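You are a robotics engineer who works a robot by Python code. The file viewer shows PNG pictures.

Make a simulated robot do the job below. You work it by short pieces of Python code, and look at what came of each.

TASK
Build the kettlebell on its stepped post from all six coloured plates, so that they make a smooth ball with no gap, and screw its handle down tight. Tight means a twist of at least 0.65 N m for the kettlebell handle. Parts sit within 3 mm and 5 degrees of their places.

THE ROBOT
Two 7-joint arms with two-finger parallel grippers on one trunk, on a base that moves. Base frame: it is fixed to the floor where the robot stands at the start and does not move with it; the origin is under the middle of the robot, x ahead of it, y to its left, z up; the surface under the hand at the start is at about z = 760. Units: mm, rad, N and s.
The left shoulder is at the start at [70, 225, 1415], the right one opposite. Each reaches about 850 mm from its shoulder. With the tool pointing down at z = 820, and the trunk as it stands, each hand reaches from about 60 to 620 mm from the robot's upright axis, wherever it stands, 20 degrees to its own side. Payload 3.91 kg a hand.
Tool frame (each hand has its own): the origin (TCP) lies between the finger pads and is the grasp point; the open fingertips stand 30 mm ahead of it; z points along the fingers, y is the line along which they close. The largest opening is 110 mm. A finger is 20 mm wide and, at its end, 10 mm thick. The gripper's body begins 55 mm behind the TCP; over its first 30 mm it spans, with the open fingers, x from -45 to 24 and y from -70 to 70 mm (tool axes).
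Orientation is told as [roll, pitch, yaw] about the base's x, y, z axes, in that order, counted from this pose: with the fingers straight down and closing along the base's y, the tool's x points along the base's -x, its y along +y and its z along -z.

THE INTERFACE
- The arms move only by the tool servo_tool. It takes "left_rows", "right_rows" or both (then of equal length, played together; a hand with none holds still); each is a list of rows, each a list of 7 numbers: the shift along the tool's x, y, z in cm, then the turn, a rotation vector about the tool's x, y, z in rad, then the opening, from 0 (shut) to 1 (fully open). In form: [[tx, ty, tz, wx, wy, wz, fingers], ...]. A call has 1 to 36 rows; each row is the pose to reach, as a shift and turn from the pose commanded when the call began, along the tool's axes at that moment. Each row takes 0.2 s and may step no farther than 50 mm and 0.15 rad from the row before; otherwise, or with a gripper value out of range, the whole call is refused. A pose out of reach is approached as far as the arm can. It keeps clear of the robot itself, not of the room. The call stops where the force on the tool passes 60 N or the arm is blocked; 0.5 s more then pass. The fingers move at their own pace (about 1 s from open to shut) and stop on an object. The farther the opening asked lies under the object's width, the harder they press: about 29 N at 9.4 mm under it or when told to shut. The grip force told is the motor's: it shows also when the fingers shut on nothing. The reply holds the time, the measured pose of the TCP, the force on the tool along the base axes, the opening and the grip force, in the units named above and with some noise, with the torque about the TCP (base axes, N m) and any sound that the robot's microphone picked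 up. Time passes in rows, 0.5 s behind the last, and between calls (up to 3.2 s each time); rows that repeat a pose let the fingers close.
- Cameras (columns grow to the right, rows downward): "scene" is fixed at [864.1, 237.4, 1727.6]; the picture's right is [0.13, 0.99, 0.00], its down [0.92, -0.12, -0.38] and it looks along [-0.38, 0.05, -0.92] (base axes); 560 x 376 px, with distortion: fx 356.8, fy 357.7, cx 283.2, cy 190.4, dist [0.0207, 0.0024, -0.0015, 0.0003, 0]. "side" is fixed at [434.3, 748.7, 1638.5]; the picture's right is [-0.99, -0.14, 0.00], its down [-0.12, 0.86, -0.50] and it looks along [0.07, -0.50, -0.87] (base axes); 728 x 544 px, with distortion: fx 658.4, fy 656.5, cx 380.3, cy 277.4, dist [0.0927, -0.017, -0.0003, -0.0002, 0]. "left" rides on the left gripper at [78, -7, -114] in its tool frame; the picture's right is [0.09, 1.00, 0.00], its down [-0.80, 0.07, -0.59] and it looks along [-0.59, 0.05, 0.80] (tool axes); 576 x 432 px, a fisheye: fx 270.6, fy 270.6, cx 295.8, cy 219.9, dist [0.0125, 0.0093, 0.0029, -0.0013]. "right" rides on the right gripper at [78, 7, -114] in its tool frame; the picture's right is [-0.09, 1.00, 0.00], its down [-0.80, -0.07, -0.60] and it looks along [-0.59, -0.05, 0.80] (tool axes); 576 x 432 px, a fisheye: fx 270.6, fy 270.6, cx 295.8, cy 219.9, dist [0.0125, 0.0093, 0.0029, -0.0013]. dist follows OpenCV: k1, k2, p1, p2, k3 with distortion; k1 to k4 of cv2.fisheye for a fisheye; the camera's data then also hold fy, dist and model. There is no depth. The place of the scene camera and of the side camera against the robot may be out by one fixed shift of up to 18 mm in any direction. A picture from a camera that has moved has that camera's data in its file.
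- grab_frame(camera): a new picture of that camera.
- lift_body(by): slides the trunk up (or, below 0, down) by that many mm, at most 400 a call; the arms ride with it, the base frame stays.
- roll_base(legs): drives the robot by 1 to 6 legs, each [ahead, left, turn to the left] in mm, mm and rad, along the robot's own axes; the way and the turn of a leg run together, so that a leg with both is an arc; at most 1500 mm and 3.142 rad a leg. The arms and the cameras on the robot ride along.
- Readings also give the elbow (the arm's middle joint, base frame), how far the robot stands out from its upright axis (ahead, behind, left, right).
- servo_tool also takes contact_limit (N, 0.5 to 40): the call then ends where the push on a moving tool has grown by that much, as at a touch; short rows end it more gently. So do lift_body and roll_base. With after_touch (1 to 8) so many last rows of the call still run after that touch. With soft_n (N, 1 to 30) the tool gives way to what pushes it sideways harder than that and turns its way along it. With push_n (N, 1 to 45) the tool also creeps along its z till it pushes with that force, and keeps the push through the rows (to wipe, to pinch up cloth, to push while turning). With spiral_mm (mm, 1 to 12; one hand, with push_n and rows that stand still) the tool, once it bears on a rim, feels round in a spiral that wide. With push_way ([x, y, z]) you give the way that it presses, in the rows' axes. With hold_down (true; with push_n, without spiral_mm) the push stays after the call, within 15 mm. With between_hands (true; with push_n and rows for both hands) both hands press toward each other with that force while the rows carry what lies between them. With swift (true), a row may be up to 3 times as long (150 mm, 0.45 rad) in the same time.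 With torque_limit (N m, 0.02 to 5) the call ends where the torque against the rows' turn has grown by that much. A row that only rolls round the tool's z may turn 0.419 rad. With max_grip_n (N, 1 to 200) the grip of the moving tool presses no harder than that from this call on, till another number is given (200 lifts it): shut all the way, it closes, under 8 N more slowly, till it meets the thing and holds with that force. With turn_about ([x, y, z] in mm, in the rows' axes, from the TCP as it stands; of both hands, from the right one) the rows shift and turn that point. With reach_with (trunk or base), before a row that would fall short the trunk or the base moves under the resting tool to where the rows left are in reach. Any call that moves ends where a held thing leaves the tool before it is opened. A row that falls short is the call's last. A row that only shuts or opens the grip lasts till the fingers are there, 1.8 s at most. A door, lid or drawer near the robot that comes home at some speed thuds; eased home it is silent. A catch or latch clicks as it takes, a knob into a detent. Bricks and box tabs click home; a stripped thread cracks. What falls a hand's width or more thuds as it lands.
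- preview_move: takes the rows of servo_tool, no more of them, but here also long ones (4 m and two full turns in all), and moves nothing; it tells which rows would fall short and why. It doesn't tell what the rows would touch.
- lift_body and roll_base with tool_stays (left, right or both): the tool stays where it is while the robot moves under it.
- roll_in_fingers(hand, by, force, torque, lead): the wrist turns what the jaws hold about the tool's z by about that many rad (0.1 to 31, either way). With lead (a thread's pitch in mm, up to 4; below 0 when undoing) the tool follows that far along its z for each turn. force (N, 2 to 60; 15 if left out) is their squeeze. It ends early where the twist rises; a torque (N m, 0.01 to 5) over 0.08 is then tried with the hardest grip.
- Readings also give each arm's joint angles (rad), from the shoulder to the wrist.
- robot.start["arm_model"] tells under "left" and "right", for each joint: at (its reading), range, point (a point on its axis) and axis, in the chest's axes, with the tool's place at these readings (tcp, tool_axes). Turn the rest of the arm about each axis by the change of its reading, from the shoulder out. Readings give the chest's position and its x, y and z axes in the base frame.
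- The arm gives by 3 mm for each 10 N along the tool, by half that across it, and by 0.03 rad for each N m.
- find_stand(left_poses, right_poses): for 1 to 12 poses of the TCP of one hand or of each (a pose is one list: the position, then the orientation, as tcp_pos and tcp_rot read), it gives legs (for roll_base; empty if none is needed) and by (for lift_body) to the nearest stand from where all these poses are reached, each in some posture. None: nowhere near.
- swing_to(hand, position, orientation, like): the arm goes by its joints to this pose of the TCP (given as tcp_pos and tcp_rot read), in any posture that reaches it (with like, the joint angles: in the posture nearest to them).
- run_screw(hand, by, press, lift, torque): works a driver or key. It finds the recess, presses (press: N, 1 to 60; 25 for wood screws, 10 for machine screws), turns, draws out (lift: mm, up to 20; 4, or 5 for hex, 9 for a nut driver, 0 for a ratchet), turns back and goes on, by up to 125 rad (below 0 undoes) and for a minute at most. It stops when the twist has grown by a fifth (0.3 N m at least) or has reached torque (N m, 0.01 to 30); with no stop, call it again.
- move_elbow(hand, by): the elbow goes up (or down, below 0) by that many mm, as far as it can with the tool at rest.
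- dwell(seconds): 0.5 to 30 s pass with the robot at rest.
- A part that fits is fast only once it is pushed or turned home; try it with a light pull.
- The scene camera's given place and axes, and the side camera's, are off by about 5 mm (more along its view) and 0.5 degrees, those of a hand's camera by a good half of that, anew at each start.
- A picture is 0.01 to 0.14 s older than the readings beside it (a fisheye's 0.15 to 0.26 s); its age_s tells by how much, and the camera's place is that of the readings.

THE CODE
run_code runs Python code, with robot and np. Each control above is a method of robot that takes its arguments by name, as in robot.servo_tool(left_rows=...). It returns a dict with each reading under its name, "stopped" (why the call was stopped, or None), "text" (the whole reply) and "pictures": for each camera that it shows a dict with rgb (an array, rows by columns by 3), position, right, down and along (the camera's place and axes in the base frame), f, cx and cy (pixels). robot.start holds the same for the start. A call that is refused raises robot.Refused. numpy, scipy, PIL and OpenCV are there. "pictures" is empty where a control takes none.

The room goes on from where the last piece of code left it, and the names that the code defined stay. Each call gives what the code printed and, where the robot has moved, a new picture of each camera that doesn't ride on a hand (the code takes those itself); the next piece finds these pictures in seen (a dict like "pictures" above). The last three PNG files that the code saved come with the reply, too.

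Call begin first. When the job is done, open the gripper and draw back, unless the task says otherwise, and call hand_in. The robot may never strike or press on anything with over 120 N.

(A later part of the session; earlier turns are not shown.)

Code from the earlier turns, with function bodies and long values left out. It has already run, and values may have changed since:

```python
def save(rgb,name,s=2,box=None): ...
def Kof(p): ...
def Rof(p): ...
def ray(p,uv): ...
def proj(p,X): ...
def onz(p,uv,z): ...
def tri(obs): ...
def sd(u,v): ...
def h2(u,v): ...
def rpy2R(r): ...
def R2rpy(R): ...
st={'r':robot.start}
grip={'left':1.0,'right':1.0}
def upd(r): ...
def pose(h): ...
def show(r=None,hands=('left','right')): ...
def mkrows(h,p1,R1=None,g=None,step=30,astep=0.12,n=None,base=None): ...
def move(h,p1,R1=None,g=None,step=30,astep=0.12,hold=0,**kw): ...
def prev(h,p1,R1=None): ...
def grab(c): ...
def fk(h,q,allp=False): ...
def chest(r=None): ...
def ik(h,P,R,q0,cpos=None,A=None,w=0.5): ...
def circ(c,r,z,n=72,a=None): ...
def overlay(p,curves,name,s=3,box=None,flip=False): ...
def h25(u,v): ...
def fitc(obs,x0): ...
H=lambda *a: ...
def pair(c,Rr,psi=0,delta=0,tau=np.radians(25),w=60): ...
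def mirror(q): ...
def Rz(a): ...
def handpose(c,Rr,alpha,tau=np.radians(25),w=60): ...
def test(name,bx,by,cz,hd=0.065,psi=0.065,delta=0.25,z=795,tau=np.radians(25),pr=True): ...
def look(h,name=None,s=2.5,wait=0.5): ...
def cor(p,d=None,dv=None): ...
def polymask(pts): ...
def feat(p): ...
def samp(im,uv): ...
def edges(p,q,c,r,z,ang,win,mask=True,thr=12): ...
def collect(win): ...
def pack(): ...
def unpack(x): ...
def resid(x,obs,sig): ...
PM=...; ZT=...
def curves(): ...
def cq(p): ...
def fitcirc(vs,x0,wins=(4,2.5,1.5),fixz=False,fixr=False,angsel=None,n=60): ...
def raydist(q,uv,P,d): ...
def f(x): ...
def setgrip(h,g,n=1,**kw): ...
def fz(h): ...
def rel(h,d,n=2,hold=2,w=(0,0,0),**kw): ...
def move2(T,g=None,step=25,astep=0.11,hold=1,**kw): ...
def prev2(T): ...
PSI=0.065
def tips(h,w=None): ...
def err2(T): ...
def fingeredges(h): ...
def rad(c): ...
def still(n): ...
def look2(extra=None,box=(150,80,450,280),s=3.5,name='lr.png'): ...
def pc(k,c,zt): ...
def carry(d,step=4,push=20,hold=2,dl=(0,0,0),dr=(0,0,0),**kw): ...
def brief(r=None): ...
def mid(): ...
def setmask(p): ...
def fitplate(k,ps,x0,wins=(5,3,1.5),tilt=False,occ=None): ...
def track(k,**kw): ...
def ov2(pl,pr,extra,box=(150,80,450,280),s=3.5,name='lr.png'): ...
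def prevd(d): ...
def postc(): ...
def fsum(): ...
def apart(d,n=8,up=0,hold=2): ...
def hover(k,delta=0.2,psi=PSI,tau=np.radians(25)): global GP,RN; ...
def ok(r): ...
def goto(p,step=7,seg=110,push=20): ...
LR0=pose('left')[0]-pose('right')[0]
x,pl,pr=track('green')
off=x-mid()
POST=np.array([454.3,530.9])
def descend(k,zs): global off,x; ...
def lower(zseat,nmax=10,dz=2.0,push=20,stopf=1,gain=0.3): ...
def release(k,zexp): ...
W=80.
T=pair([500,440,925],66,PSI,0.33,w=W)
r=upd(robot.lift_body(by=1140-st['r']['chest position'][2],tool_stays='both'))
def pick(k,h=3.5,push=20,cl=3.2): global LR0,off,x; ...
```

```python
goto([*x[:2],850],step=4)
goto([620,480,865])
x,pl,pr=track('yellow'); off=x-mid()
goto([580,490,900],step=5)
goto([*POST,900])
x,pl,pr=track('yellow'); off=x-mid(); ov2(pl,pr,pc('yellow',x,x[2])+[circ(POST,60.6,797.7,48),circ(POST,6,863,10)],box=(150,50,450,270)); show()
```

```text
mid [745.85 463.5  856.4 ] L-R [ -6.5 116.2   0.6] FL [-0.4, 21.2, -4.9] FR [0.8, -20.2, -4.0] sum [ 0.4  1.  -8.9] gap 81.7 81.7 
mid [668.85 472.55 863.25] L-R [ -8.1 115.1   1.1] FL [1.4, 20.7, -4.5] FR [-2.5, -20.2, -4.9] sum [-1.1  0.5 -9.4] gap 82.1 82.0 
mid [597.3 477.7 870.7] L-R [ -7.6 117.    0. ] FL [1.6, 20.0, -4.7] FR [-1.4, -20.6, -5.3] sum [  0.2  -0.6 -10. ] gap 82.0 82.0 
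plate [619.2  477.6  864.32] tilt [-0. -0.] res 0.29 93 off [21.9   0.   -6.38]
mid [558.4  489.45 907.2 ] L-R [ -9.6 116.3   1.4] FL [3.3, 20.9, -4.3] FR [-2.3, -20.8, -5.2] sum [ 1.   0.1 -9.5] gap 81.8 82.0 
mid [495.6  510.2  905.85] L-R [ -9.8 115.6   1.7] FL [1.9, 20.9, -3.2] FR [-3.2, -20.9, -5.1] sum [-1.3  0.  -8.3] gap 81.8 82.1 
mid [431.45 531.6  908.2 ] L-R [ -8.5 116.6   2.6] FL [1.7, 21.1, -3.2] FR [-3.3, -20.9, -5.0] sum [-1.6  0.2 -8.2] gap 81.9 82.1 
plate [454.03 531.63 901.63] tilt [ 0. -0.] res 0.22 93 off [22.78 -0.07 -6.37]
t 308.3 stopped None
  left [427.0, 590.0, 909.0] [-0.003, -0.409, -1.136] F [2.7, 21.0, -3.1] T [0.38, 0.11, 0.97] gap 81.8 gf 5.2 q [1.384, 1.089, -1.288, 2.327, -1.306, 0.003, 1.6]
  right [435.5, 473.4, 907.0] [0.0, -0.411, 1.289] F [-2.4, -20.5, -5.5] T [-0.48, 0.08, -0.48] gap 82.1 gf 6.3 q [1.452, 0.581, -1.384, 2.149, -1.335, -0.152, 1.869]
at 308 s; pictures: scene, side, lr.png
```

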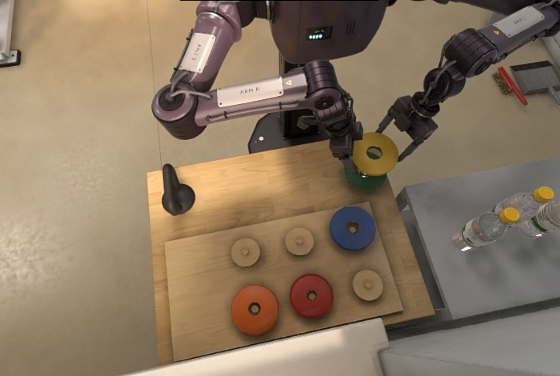

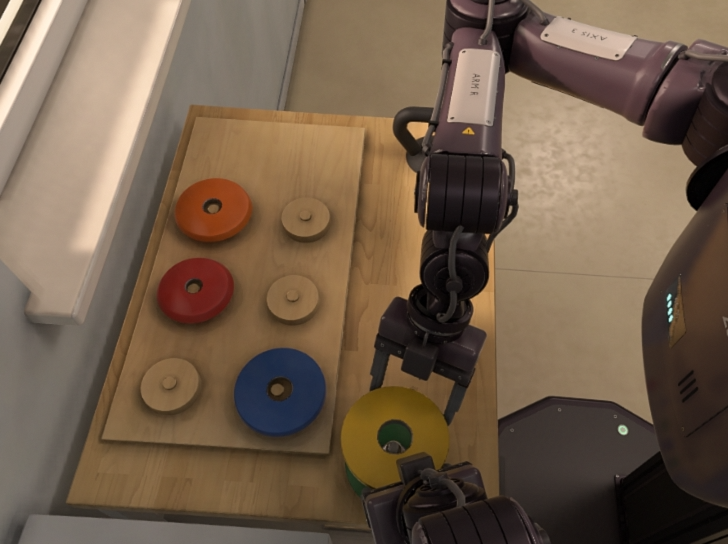

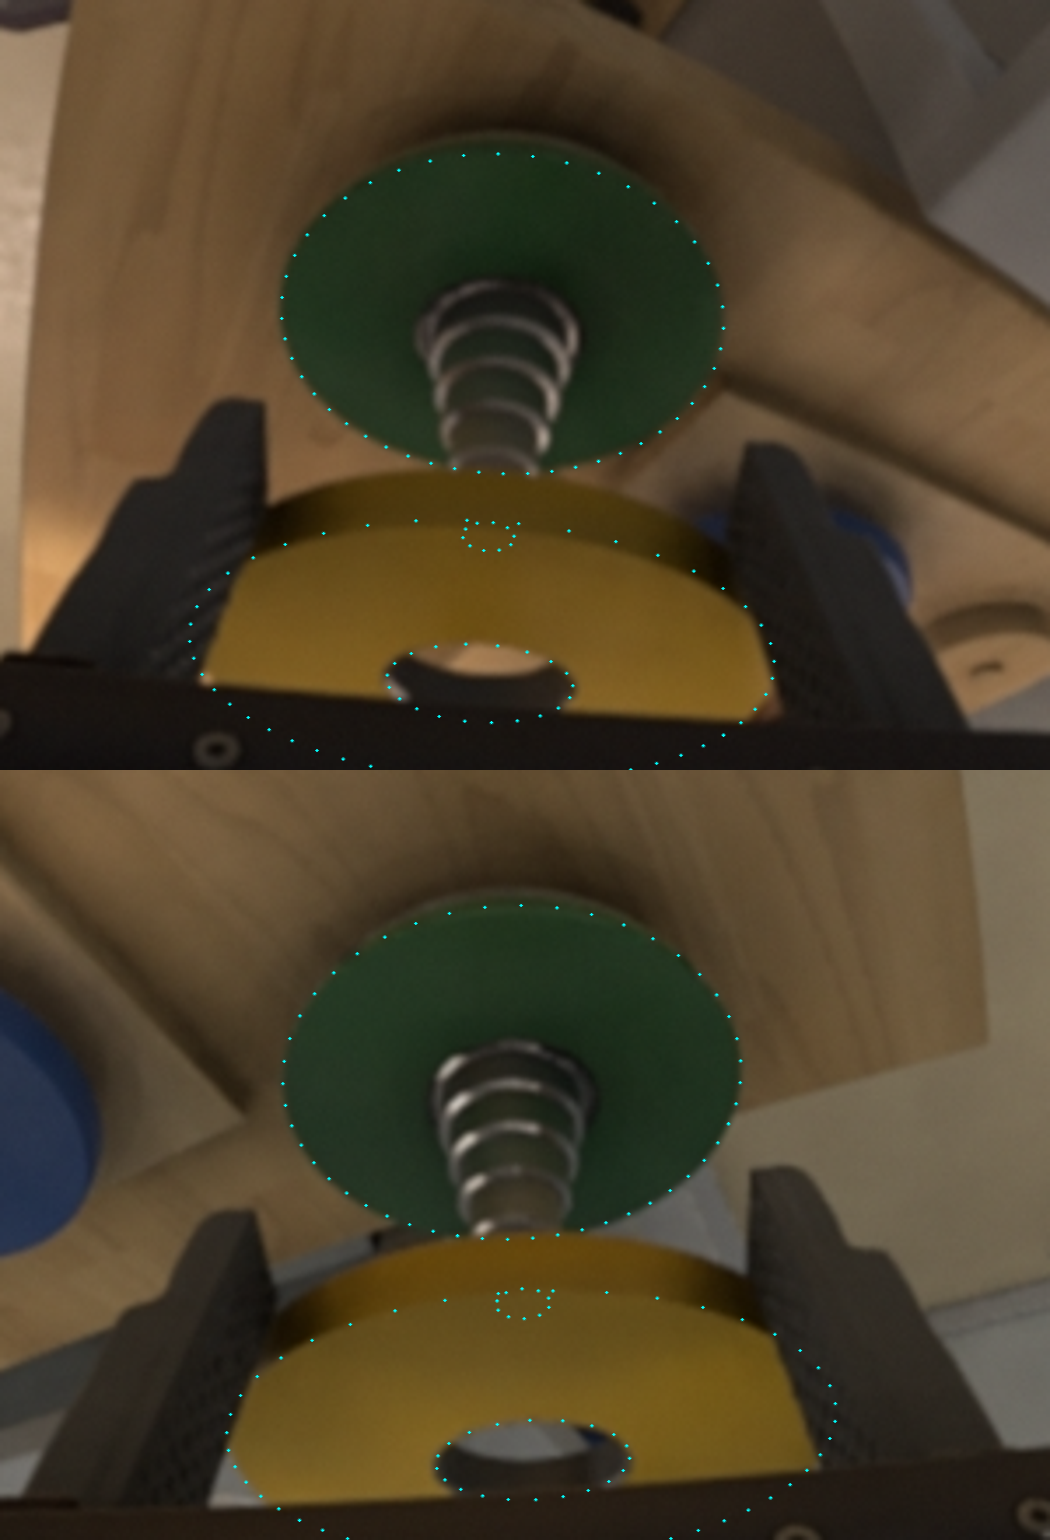

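```python
pl,pr=descend('yellow',(865,840,826))
lower(797.9); rad(POST)
pl=look('left'); pr=look('right',wait=0); ov2(pl,pr,[])
```

```text
mid [432.15 531.6  870.95] L-R [ -9.3 116.    2.3] FL [2.4, 20.2, -4.0] FR [-2.7, -21.2, -5.6] sum [-0.3 -1.  -9.6] gap 81.7 82.1 
plate [453.95 531.56 863.81] tilt [-0. -0.] res 0.36 91 off [21.8  -0.04 -7.14]
mid [432.95 529.7  847.4 ] L-R [ -8.3 117.8   2.4] FL [2.3, 20.7, -4.2] FR [-1.2, -21.2, -5.7] sum [ 1.1 -0.5 -9.9] gap 81.7 82.1 
plate [454.44 531.52 840.08] tilt [-0. -0.] res 0.29 92 off [21.49  1.87 -7.32]
mid [431.75 529.65 832.7 ] L-R [-10.7 115.9   1.6] FL [2.1, 20.8, -3.5] FR [-2.8, -19.9, -5.6] sum [-0.7  0.9 -9.1] gap 81.7 82.1 
plate [452.83 529.73 825.27] tilt [-0. -0.] res 0.34 94 off [21.13  0.13 -7.38]
mid [432.2  529.05 830.75] L-R [ -9.6 115.7   3.7] FL [2.5, 19.0, -3.8] FR [-1.1, -19.4, -5.9] sum [ 1.4 -0.4 -9.7] gap 81.7 81.9 
    tip z [809.07 809.07 805.45 805.3 ]
mid [431.8 529.6 829.6] L-R [ -9.2 115.2   3.8] FL [1.9, 19.8, -3.7] FR [-2.5, -20.0, -5.6] sum [-0.6 -0.2 -9.3] gap 81.7 81.9 
    tip z [807.97 807.97 804.25 804.1 ]
mid [431.3  529.3  827.35] L-R [ -9.2 115.8   1.1] FL [3.3, 19.7, -2.8] FR [-2.4, -20.3, -5.8] sum [ 0.9 -0.6 -8.6] gap 81.9 81.9 
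    tip z [804.45 804.3  803.31 803.23]
mid [431.45 529.4  824.4 ] L-R [-10.7 116.8   3.6] FL [2.3, 20.8, -3.9] FR [-1.3, -20.2, -5.5] sum [ 1.   0.6 -9.4] gap 81.9 81.9 
    tip z [802.67 802.59 799.21 798.98]
mid [431.05 529.35 823.1 ] L-R [-10.9 117.3   2.2] FL [2.4, 20.0, -2.8] FR [-2.3, -18.9, -5.3] sum [ 0.1  1.1 -8.1] gap 81.9 81.9 
    tip z [800.67 800.59 798.57 798.42]
  tips left r [60.69 57.8 ] z [800.67 800.59]
  tips right r [58.2  58.58] z [798.57 798.42]
at 322 s; pictures: scene, side, lr.png
```

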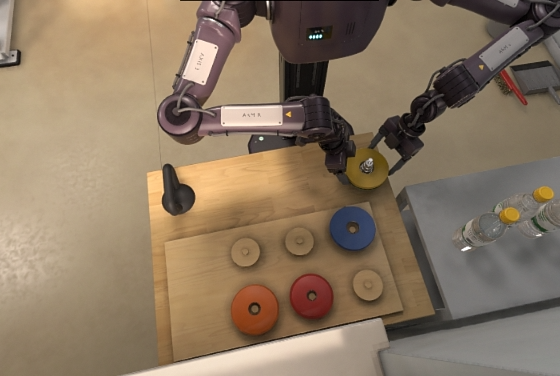

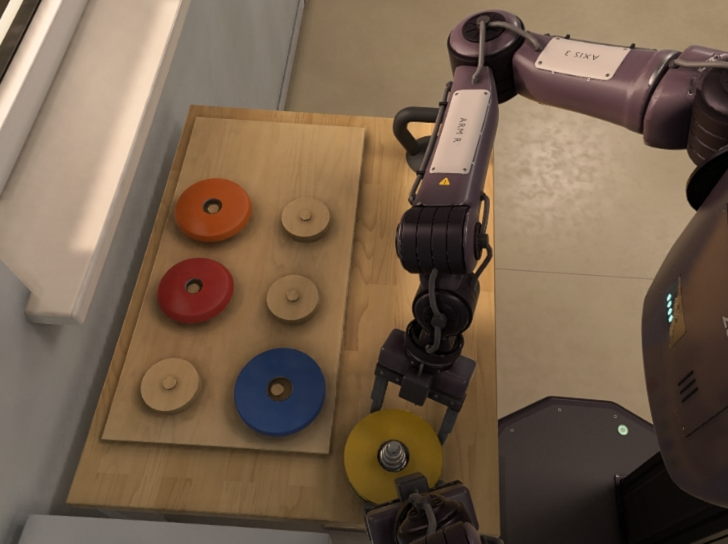

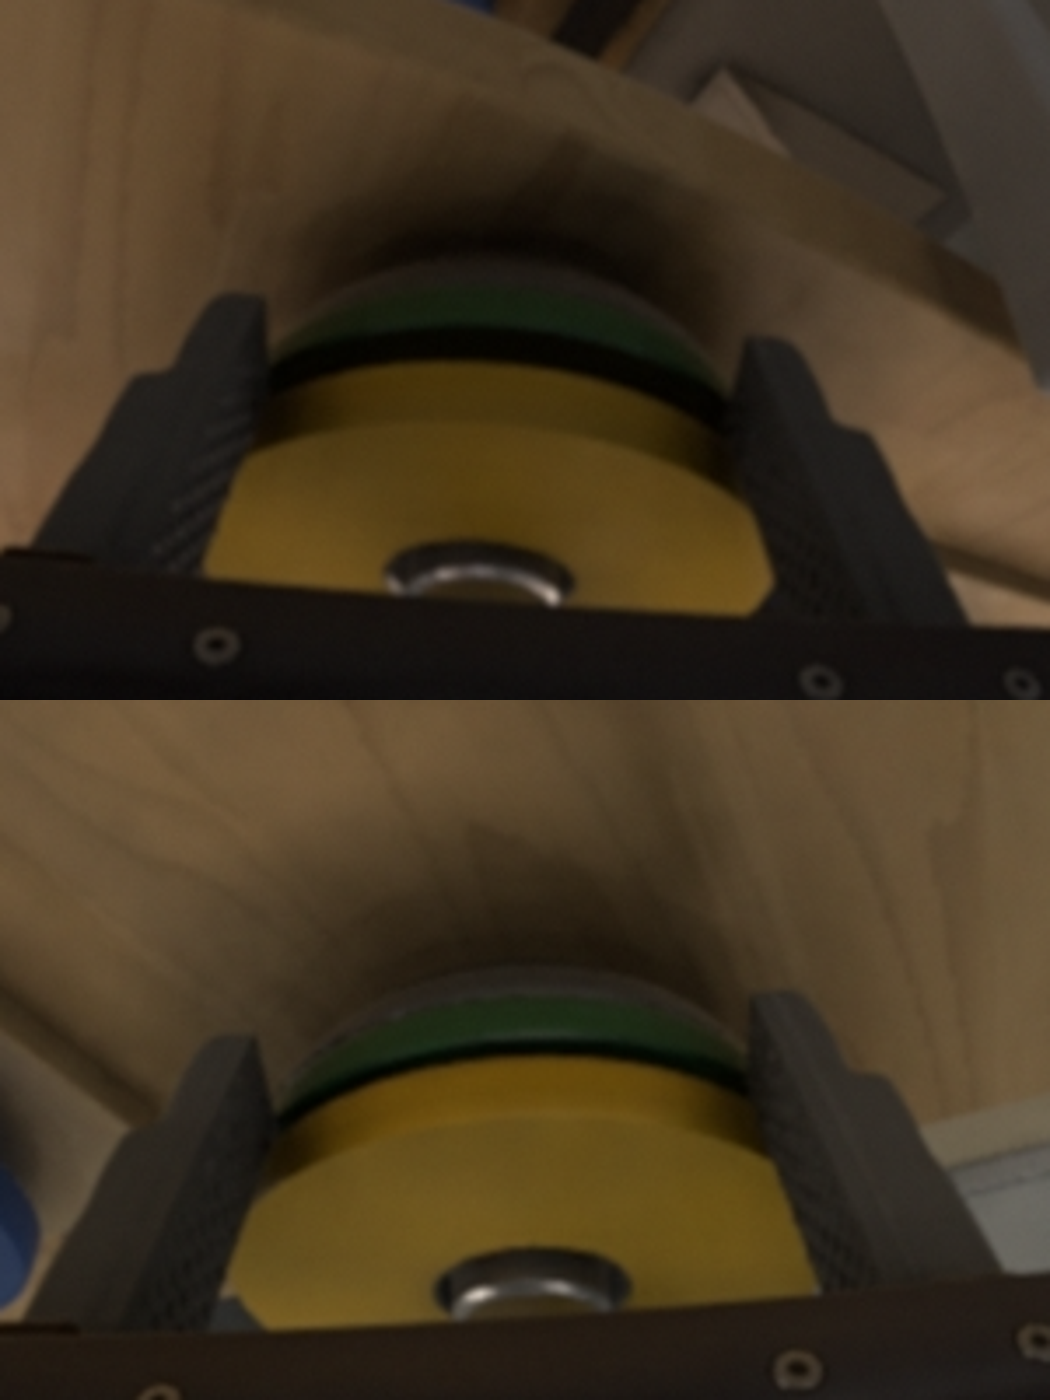

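```python
r=carry([0,0,0],dl=[0,0,-2.2],hold=4); brief(); rad(POST)
xy=release('yellow',809.4)
```

```text
mid [432.35 529.1  822.6 ] L-R [ -8.3 116.6   1.2] FL [2.1, 21.1, -1.3] FR [-2.0, -19.9, -4.2] sum [ 0.1  1.2 -5.5] gap 82.0 81.9 
  tips left r [58.01 58.14] z [799.58 799.73]
  tips right r [58.18 58.5 ] z [798.55 798.4 ]
mid [431.8  529.65 822.8 ] L-R [ -9.6 120.5  -0.2] FL [3.3, 8.2, -3.1] FR [-0.8, -4.6, -5.7] sum [ 2.5  3.6 -8.8] gap 81.2 81.6 
mid [430.85 529.9  824.75] L-R [-13.1 126.6  -3.7] FL [0.7, 3.7, -3.6] FR [-0.2, -1.9, -1.6] sum [ 0.5  1.8 -5.2] gap 80.3 80.1 
mid [433.7  528.4  825.05] L-R [-15.2 153.6  -4.1] FL [0.3, -0.2, 0.2] FR [-0.5, -0.5, 0.1] sum [-0.2 -0.7  0.3] gap 79.8 80.1 
mid [433.7 528.6 845.1] L-R [-14.6 167.6  -2.6] FL [-0.3, 0.4, -0.3] FR [-0.9, 0.7, -0.4] sum [-1.2  1.1 -0.7] gap 79.8 80.1 
seated [454.55 531.75 810.09   0.    -0.  ] 0.44811847880076994 143
at 333 s; pictures: scene, side, lr.png
```

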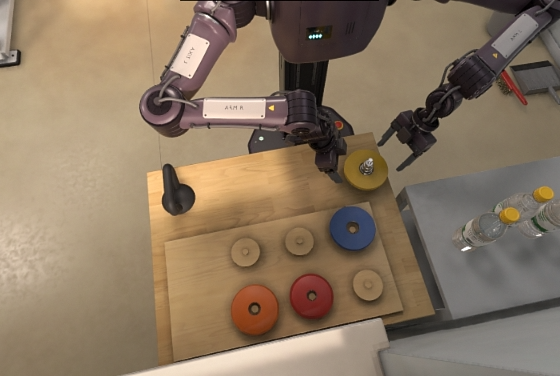

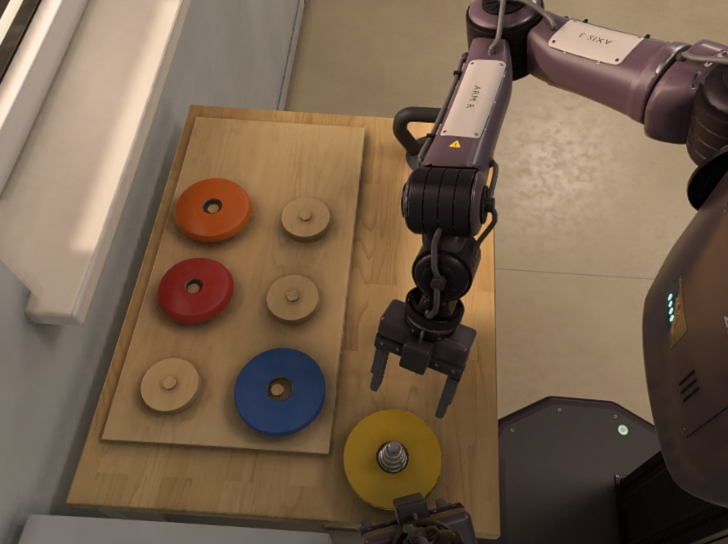

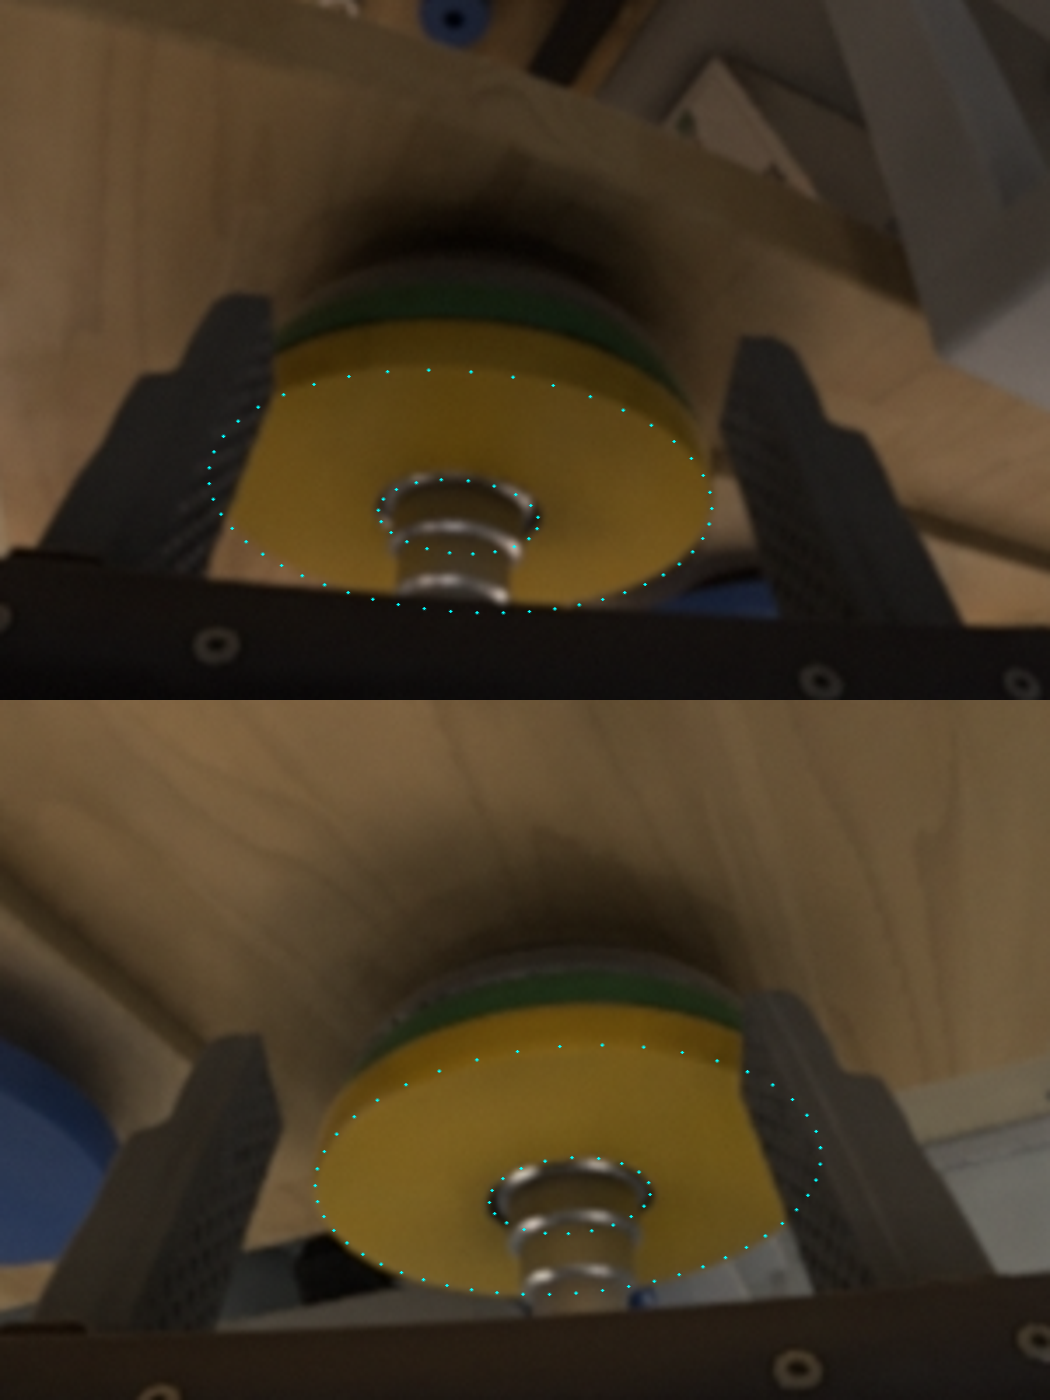

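```python
r=move2(pair([*POST,895],76,PSI,0.33,w=80),step=15); brief()
W=72.; grip['left']=grip['right']=W/110
hover('blue',delta=0.2)
```

```text
mid [427.8  529.2  918.55] L-R [-11.  164.   -0.7] FL [0.4, -0.2, 0.7] FR [0.7, 0.6, 0.0] sum [1.1 0.4 0.7] gap 79.8 80.1 
mid [599.8  458.85 907.8 ] L-R [ -8.4 153.1   3.8] FL [-0.5, -0.2, -0.1] FR [-0.5, -0.1, -0.3] sum [-1.  -0.3 -0.4] gap 72.1 71.9 
mid [600.6  459.9  838.05] L-R [-11.8 152.4  -3.5] FL [-0.5, 0.9, 1.0] FR [0.3, 0.1, 0.0] sum [-0.2  1.   1. ] gap 72.1 71.9 
  err left [ 1.1  -0.17  1.66] [-2.96  2.01 -1.06]
  err right [-0.71 -1.25 -1.84] [ 1.32 -0.18  2.8 ]
t 338.8 stopped None
  left [594.7, 536.1, 836.3] [0.003, -0.434, -1.306] F [-0.5, 0.9, 1.0] T [0.01, -0.02, -0.01] gap 72.1 gf 0.0 q [1.436, 0.616, -1.538, 1.534, -1.127, 0.08, 1.11]
  right [606.5, 383.7, 839.8] [0.0, -0.435, 1.433] F [0.3, 0.1, 0.0] T [-0.02, 0.0, 0.0] gap 71.9 gf 0.1 q [1.463, 0.682, -1.567, 1.548, -1.124, 0.127, 1.066]
  | left joints allow a turn about the tool's z of: [4.538, -2.094]
  | right joints allow a turn about the tool's z of: [2.094, -4.538]
plate [615.87 460.28 802.6    0.     0.  ] 0.16289326824673217 134
at 339 s; pictures: scene, side, lr.png
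```

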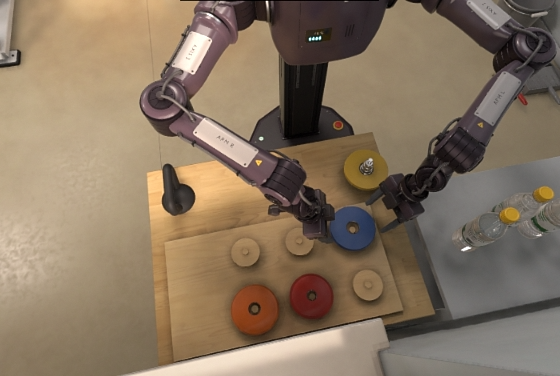

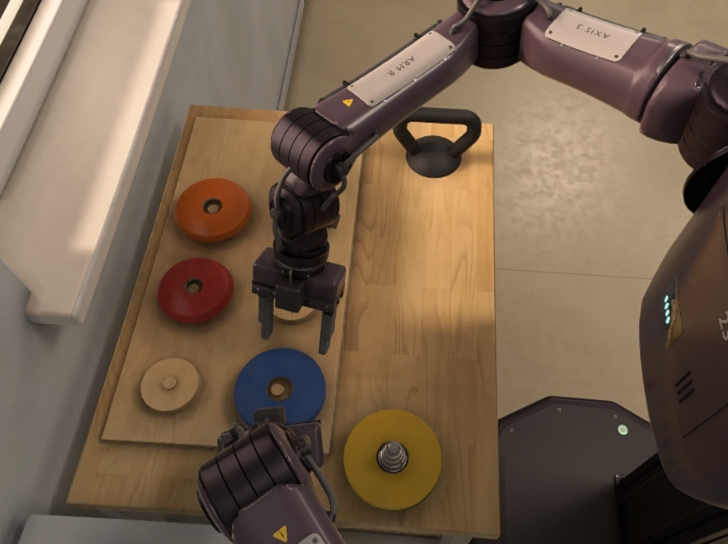

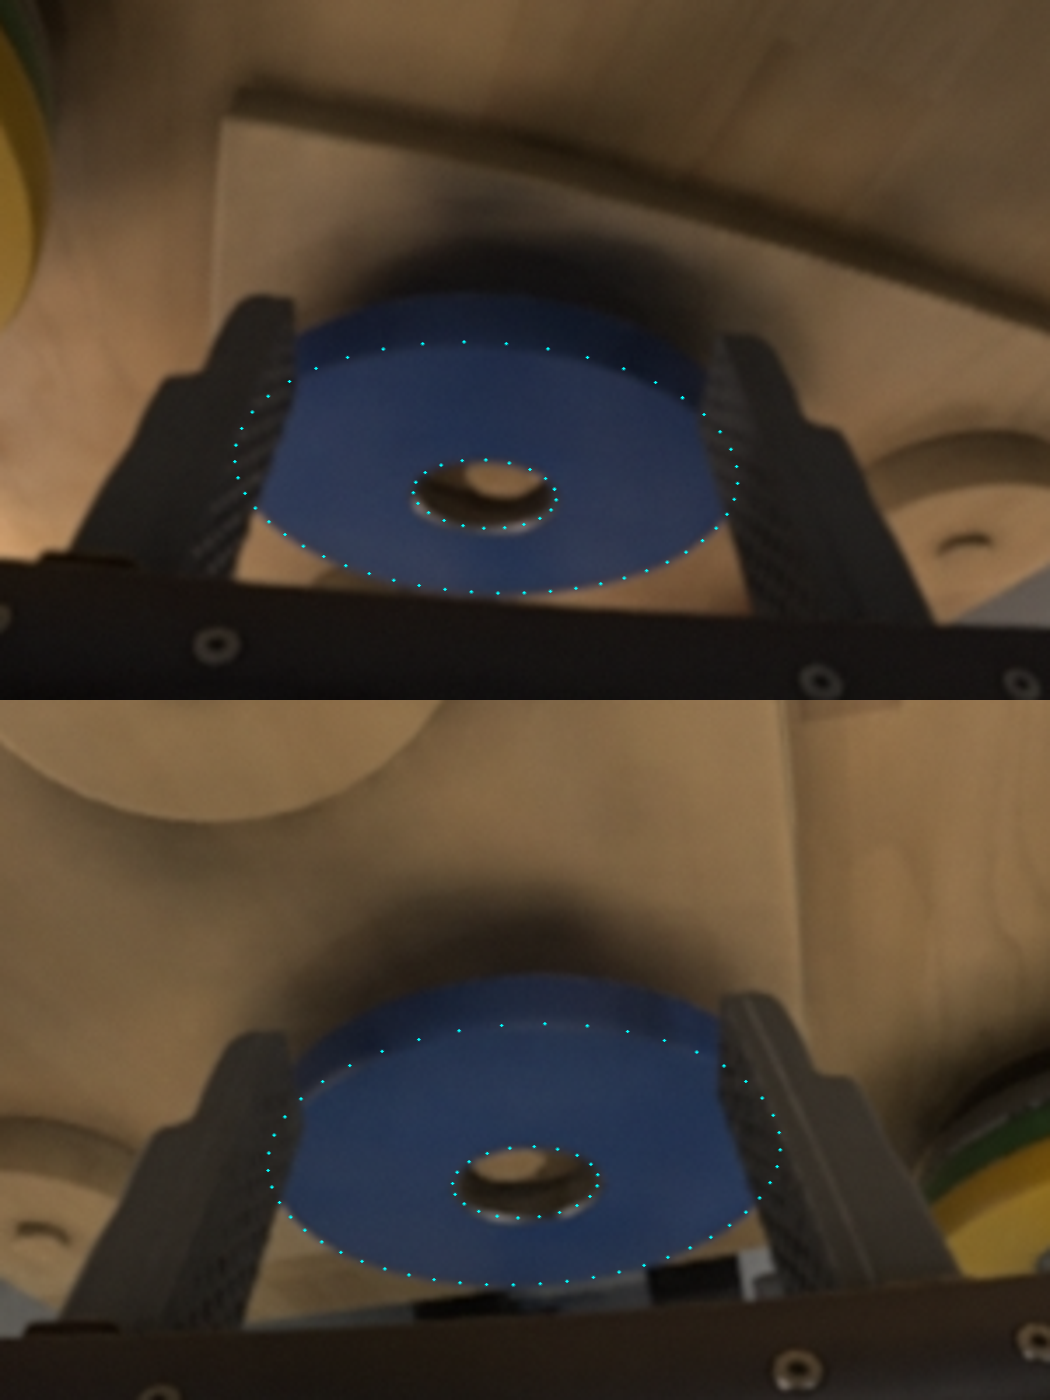

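```python
pick('blue',h=3.5,cl=4)
```

```text
mid [602.6  459.75 830.3 ] L-R [ -9.4 147.9   1.6] FL [-0.3, 0.7, 0.1] FR [0.4, -0.3, 0.7] sum [0.1 0.4 0.8] gap 72.1 71.9 
  tips left r [64.13 65.88] z [807.99 808.18]
  tips right r [64.86 63.62] z [806.51 806.51]
mid [599.85 458.35 809.5 ] L-R [-12.1 152.3   0.4] FL [0.3, -0.7, 0.4] FR [0.1, 1.3, -0.6] sum [ 0.4  0.6 -0.2] gap 72.1 71.9 
  tips left r [67.8 65.1] z [786.91 786.72]
  tips right r [67.26 67.22] z [786.36 786.56]
mid [602.15 459.4  810.65] L-R [ -6.5 141.   -1.5] FL [0.6, 0.3, -0.3] FR [-0.2, -0.3, 0.1] sum [ 0.4  0.  -0.2] gap 72.1 71.9 
  tips left r [61.02 62.56] z [786.86 786.86]
  tips right r [61.31 62.62] z [788.59 788.14]
mid [602.8  458.9  810.05] L-R [ -8.  133.8  -2.1] FL [-0.4, 7.0, -0.6] FR [0.1, -8.3, 1.0] sum [-0.3 -1.3  0.4] gap 72.8 72.3 
mid [603.65 459.4  809.4 ] L-R [ -8.5 131.   -0.4] FL [-3.2, 19.8, -0.5] FR [-0.8, -19.1, 0.0] sum [-4.   0.7 -0.5] gap 73.4 72.8 
  tips left r [58.03 59.39] z [785.58 785.64]
  tips right r [59.23 57.57] z [786.48 785.75]
mid [602.65 459.45 813.3 ] L-R [ -8.5 131.1  -2.8] FL [-2.8, 20.2, -4.7] FR [2.3, -21.0, -4.2] sum [-0.5 -0.8 -8.9] gap 73.3 72.8 
mid [602.65 459.4  813.25] L-R [ -8.5 131.   -2.9] FL [-3.0, 20.7, -4.5] FR [2.3, -20.1, -4.9] sum [-0.7  0.6 -9.4] gap 73.3 72.8 
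plate [617.65 461.3  805.64] tilt [-0. -0.] res 0.15 50 off [15.    1.9  -7.61]
at 350 s; pictures: scene, side, lr.png
```

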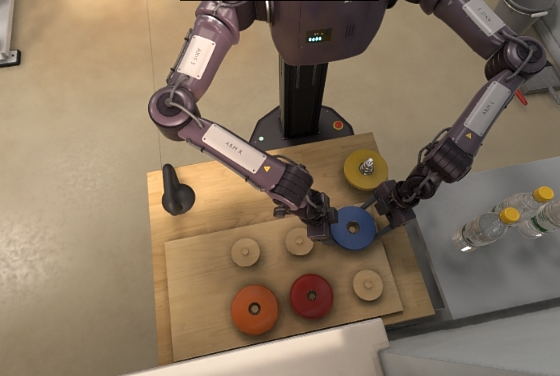

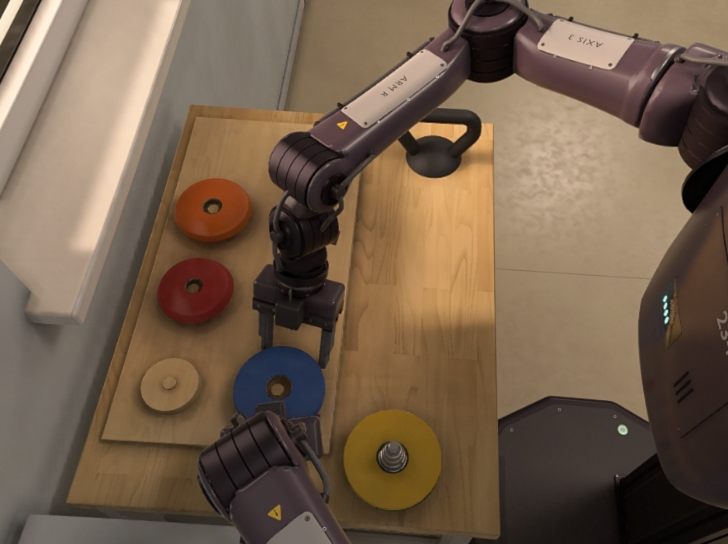

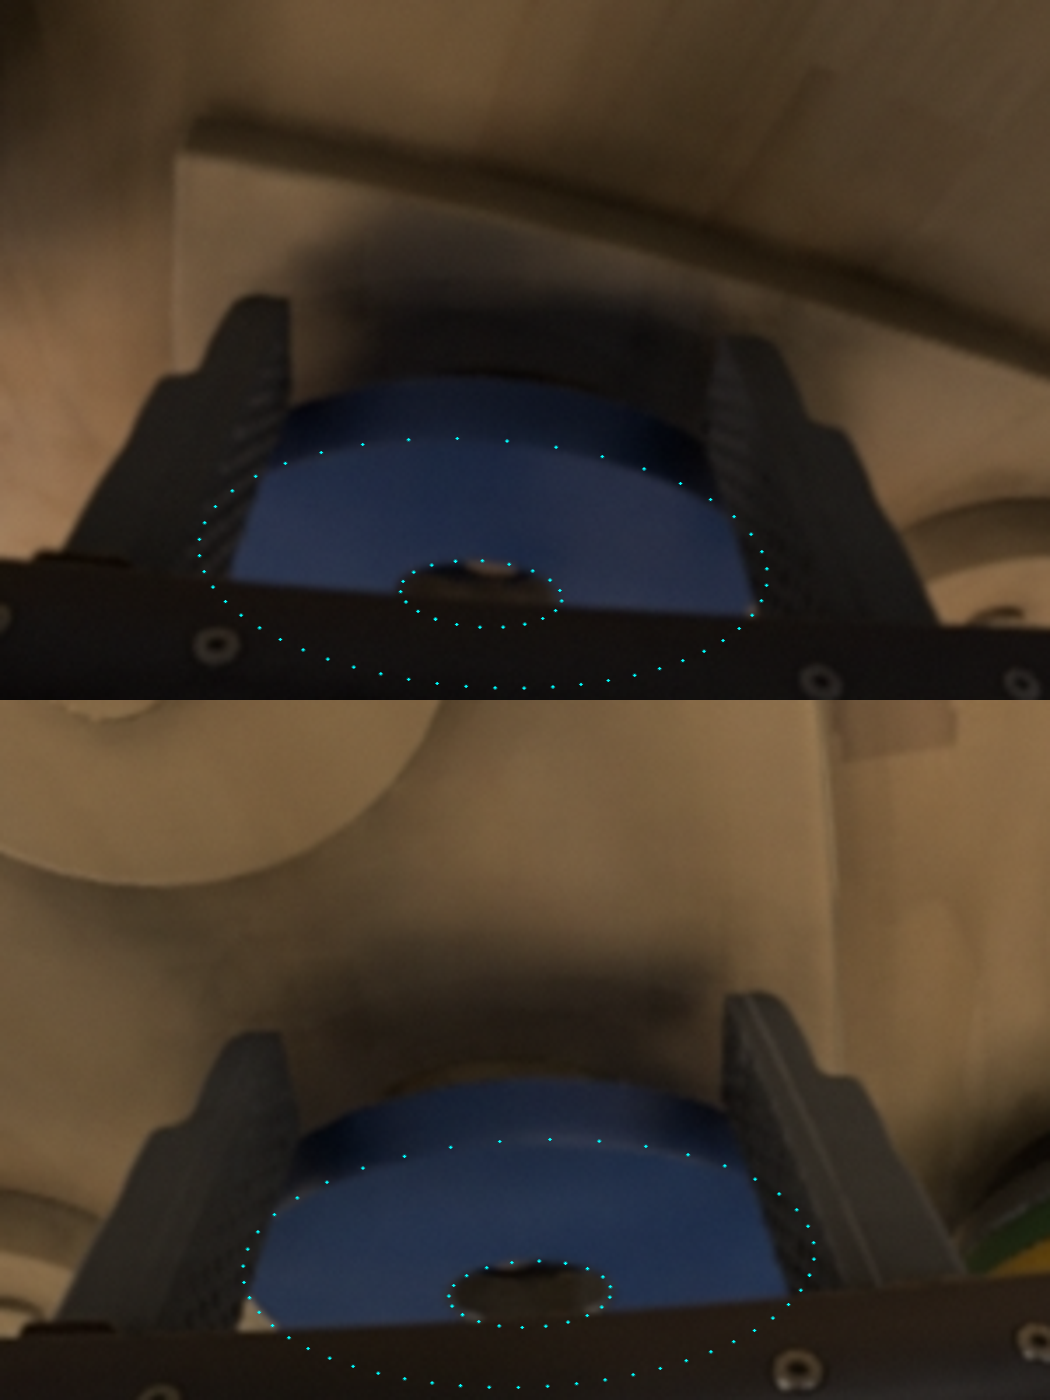

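```python
LR0[2]=-0.4; POST=np.array([454.4,531.1])
goto([*x[:2],830],step=3)
goto([600,465,900],step=5)
goto([*POST,900])
x,pl,pr=track('blue'); off=x-mid()
assert np.linalg.norm(x[:2]-POST)<4
pl,pr=descend('blue',(872,850,837))
lower(809.6); rad(POST)
pl=look('left'); pr=look('right',wait=0); ov2(pl,pr,[])
```

```text
mid [603.25 460.05 836.9 ] L-R [ -7.9 131.7   1.6] FL [-3.3, 19.9, -5.1] FR [2.4, -19.2, -4.2] sum [-0.9  0.7 -9.3] gap 73.4 73.4 
mid [584.55 461.35 907.95] L-R [ -6.7 132.1   0.3] FL [-2.8, 20.4, -4.4] FR [3.7, -20.4, -4.9] sum [ 0.9  0.  -9.3] gap 73.7 73.7 
mid [512.25 497.1  909.9 ] L-R [ -8.1 129.4   0.6] FL [-2.1, 20.7, -4.2] FR [1.7, -20.1, -4.8] sum [-0.4  0.6 -9. ] gap 73.7 73.7 
mid [439.7  528.15 907.1 ] L-R [ -9.2 133.1   2.6] FL [-1.0, 19.1, -4.3] FR [2.1, -20.1, -4.1] sum [ 1.1 -1.  -8.4] gap 73.7 73.8 
plate [454.77 527.13 900.32] tilt [0. 0.] res 0.22 56 off [15.27 -1.17 -6.78]
mid [438.35 533.35 878.25] L-R [ -8.3 130.5   2.3] FL [-1.7, 19.5, -4.6] FR [1.7, -19.7, -5.4] sum [  0.   -0.2 -10. ] gap 73.7 73.8 
plate [454.12 532.17 872.45] tilt [ 0. -0.] res 0.27 52 off [15.72 -1.18 -5.7 ]
mid [439.85 531.5  855.55] L-R [ -9.5 131.4   1.9] FL [-2.5, 20.8, -4.0] FR [1.9, -20.3, -5.2] sum [-0.6  0.5 -9.2] gap 73.7 73.8 
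plate [454.82 529.59 849.09] tilt [ 0. -0.] res 0.19 56 off [14.87 -1.81 -6.51]
mid [438.8  533.3  844.05] L-R [ -8.6 131.4   4.1] FL [-1.8, 20.2, -4.6] FR [1.2, -19.7, -4.6] sum [-0.6  0.5 -9.2] gap 73.8 73.8 
plate [453.54 533.13 836.19] tilt [ 0. -0.] res 0.41 57 off [14.79 -0.22 -7.86]
mid [438.05 533.05 841.6 ] L-R [ -9.9 130.9   2.8] FL [-2.1, 19.6, -3.6] FR [1.6, -19.6, -5.1] sum [-0.5  0.  -8.7] gap 73.8 73.8 
    tip z [819.37 819.37 816.55 816.42]
mid [439.2  532.45 840.15] L-R [ -8.8 130.5   1.7] FL [-2.0, 19.1, -5.2] FR [2.1, -20.4, -4.3] sum [ 0.1 -1.3 -9.5] gap 73.8 73.8 
    tip z [817.41 817.41 815.78 815.51]
mid [439.35 532.3  838.6 ] L-R [ -8.7 130.2   2.4] FL [-0.8, 19.3, -2.3] FR [3.0, -20.9, -1.7] sum [ 2.2 -1.6 -4. ] gap 73.8 73.8 
    tip z [816.16 816.3  814.   813.45]
mid [440.1  531.95 835.65] L-R [ -8.8 130.3   1.3] FL [0.3, 18.2, -3.5] FR [1.4, -20.9, -5.2] sum [ 1.7 -2.7 -8.7] gap 73.8 73.8 
    tip z [812.72 812.79 811.4  811.13]
mid [440.55 531.6  834.8 ] L-R [ -7.1 130.    0.2] FL [-1.8, 19.8, -3.5] FR [0.6, -20.2, -1.6] sum [-1.2 -0.4 -5.1] gap 73.8 73.5 
    tip z [811.48 811.14 811.2  810.93]
mid [439.7  531.35 833.95] L-R [ -8.8 129.7  -1.3] FL [-1.5, 20.6, -2.4] FR [-0.4, -20.7, 3.7] sum [-1.9 -0.1  1.3] gap 73.8 73.5 
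    tip z [809.8  809.66 811.28 810.87]
  tips left r [59.78 59.36] z [809.8  809.66]
  tips right r [57.05 58.05] z [811.28 810.87]
at 378 s; pictures: scene, side, lr.png
```

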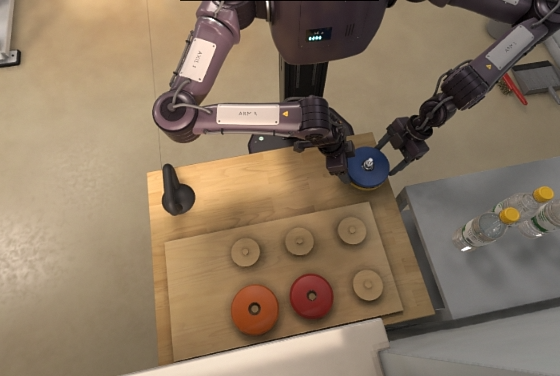

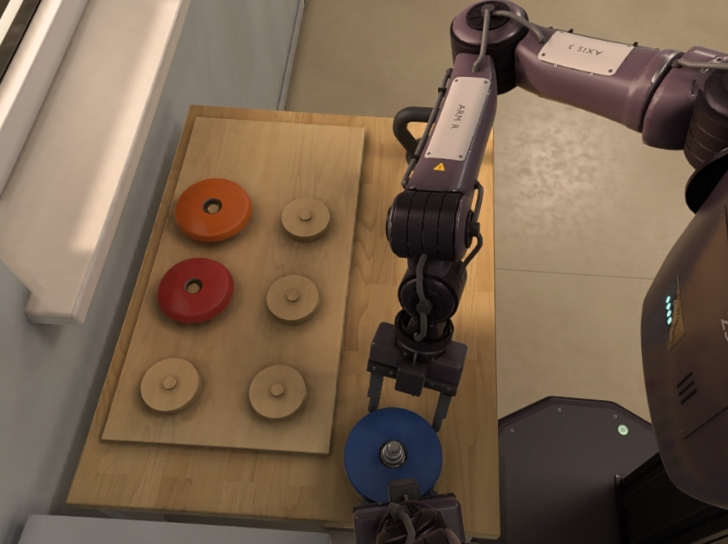

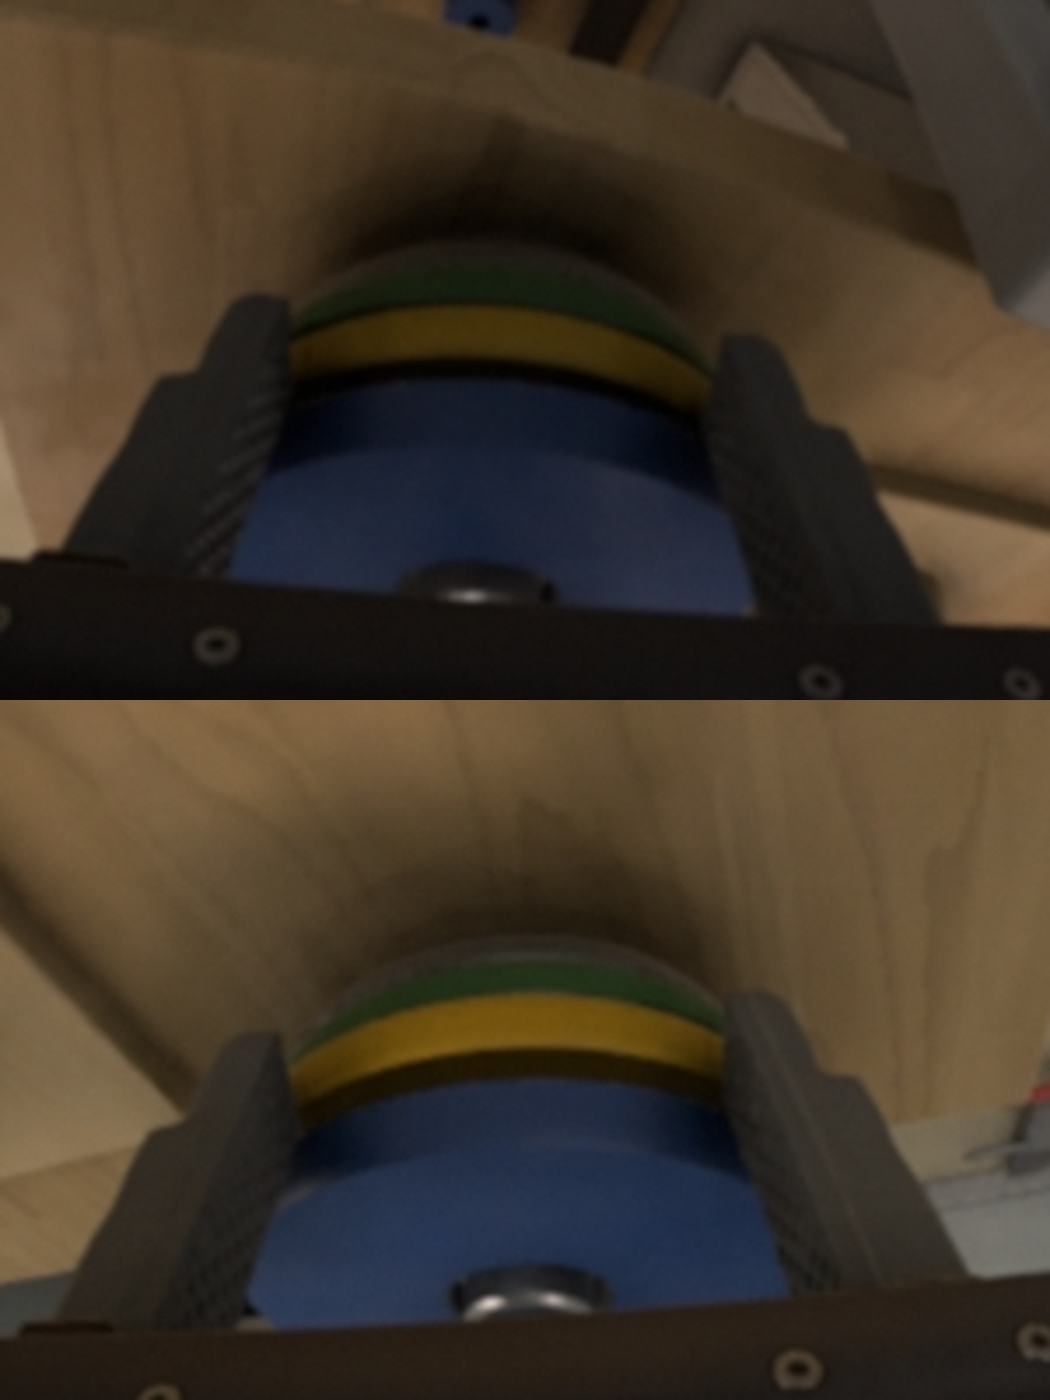

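```python
r=carry([0,0,1],hold=2); brief()
xb=release('blue',821.3)
```

```text
mid [439.75 531.35 834.  ] L-R [ -8.7 129.7  -1.4] FL [-1.2, 19.5, -2.4] FR [-0.5, -20.3, 0.4] sum [-1.7 -0.8 -2. ] gap 73.8 73.5 
mid [439.9  531.4  834.55] L-R [ -7.4 131.    0.3] FL [-1.3, 4.6, -4.4] FR [1.3, -6.8, -2.3] sum [ 0.  -2.2 -6.7] gap 72.9 72.9 
mid [439.2  531.45 836.4 ] L-R [ -9.2 139.1   1.2] FL [0.7, 0.0, 0.0] FR [-0.6, -1.6, -0.7] sum [ 0.1 -1.6 -0.7] gap 72.2 72.4 
mid [439.75 532.35 836.05] L-R [ -8.9 166.3   0.5] FL [-0.5, -0.4, -0.8] FR [0.8, 0.2, -0.8] sum [ 0.3 -0.2 -1.6] gap 72.1 72.1 
mid [438.95 531.   856.45] L-R [-12.5 181.8   0.1] FL [-0.9, 0.3, 0.6] FR [-0.5, 0.1, 0.9] sum [-1.4  0.4  1.5] gap 72.1 72.1 
seated [455.08 531.74 821.67  -0.     0.  ] 0.2795843386191697 127
at 387 s; pictures: scene, side, lr.png
```

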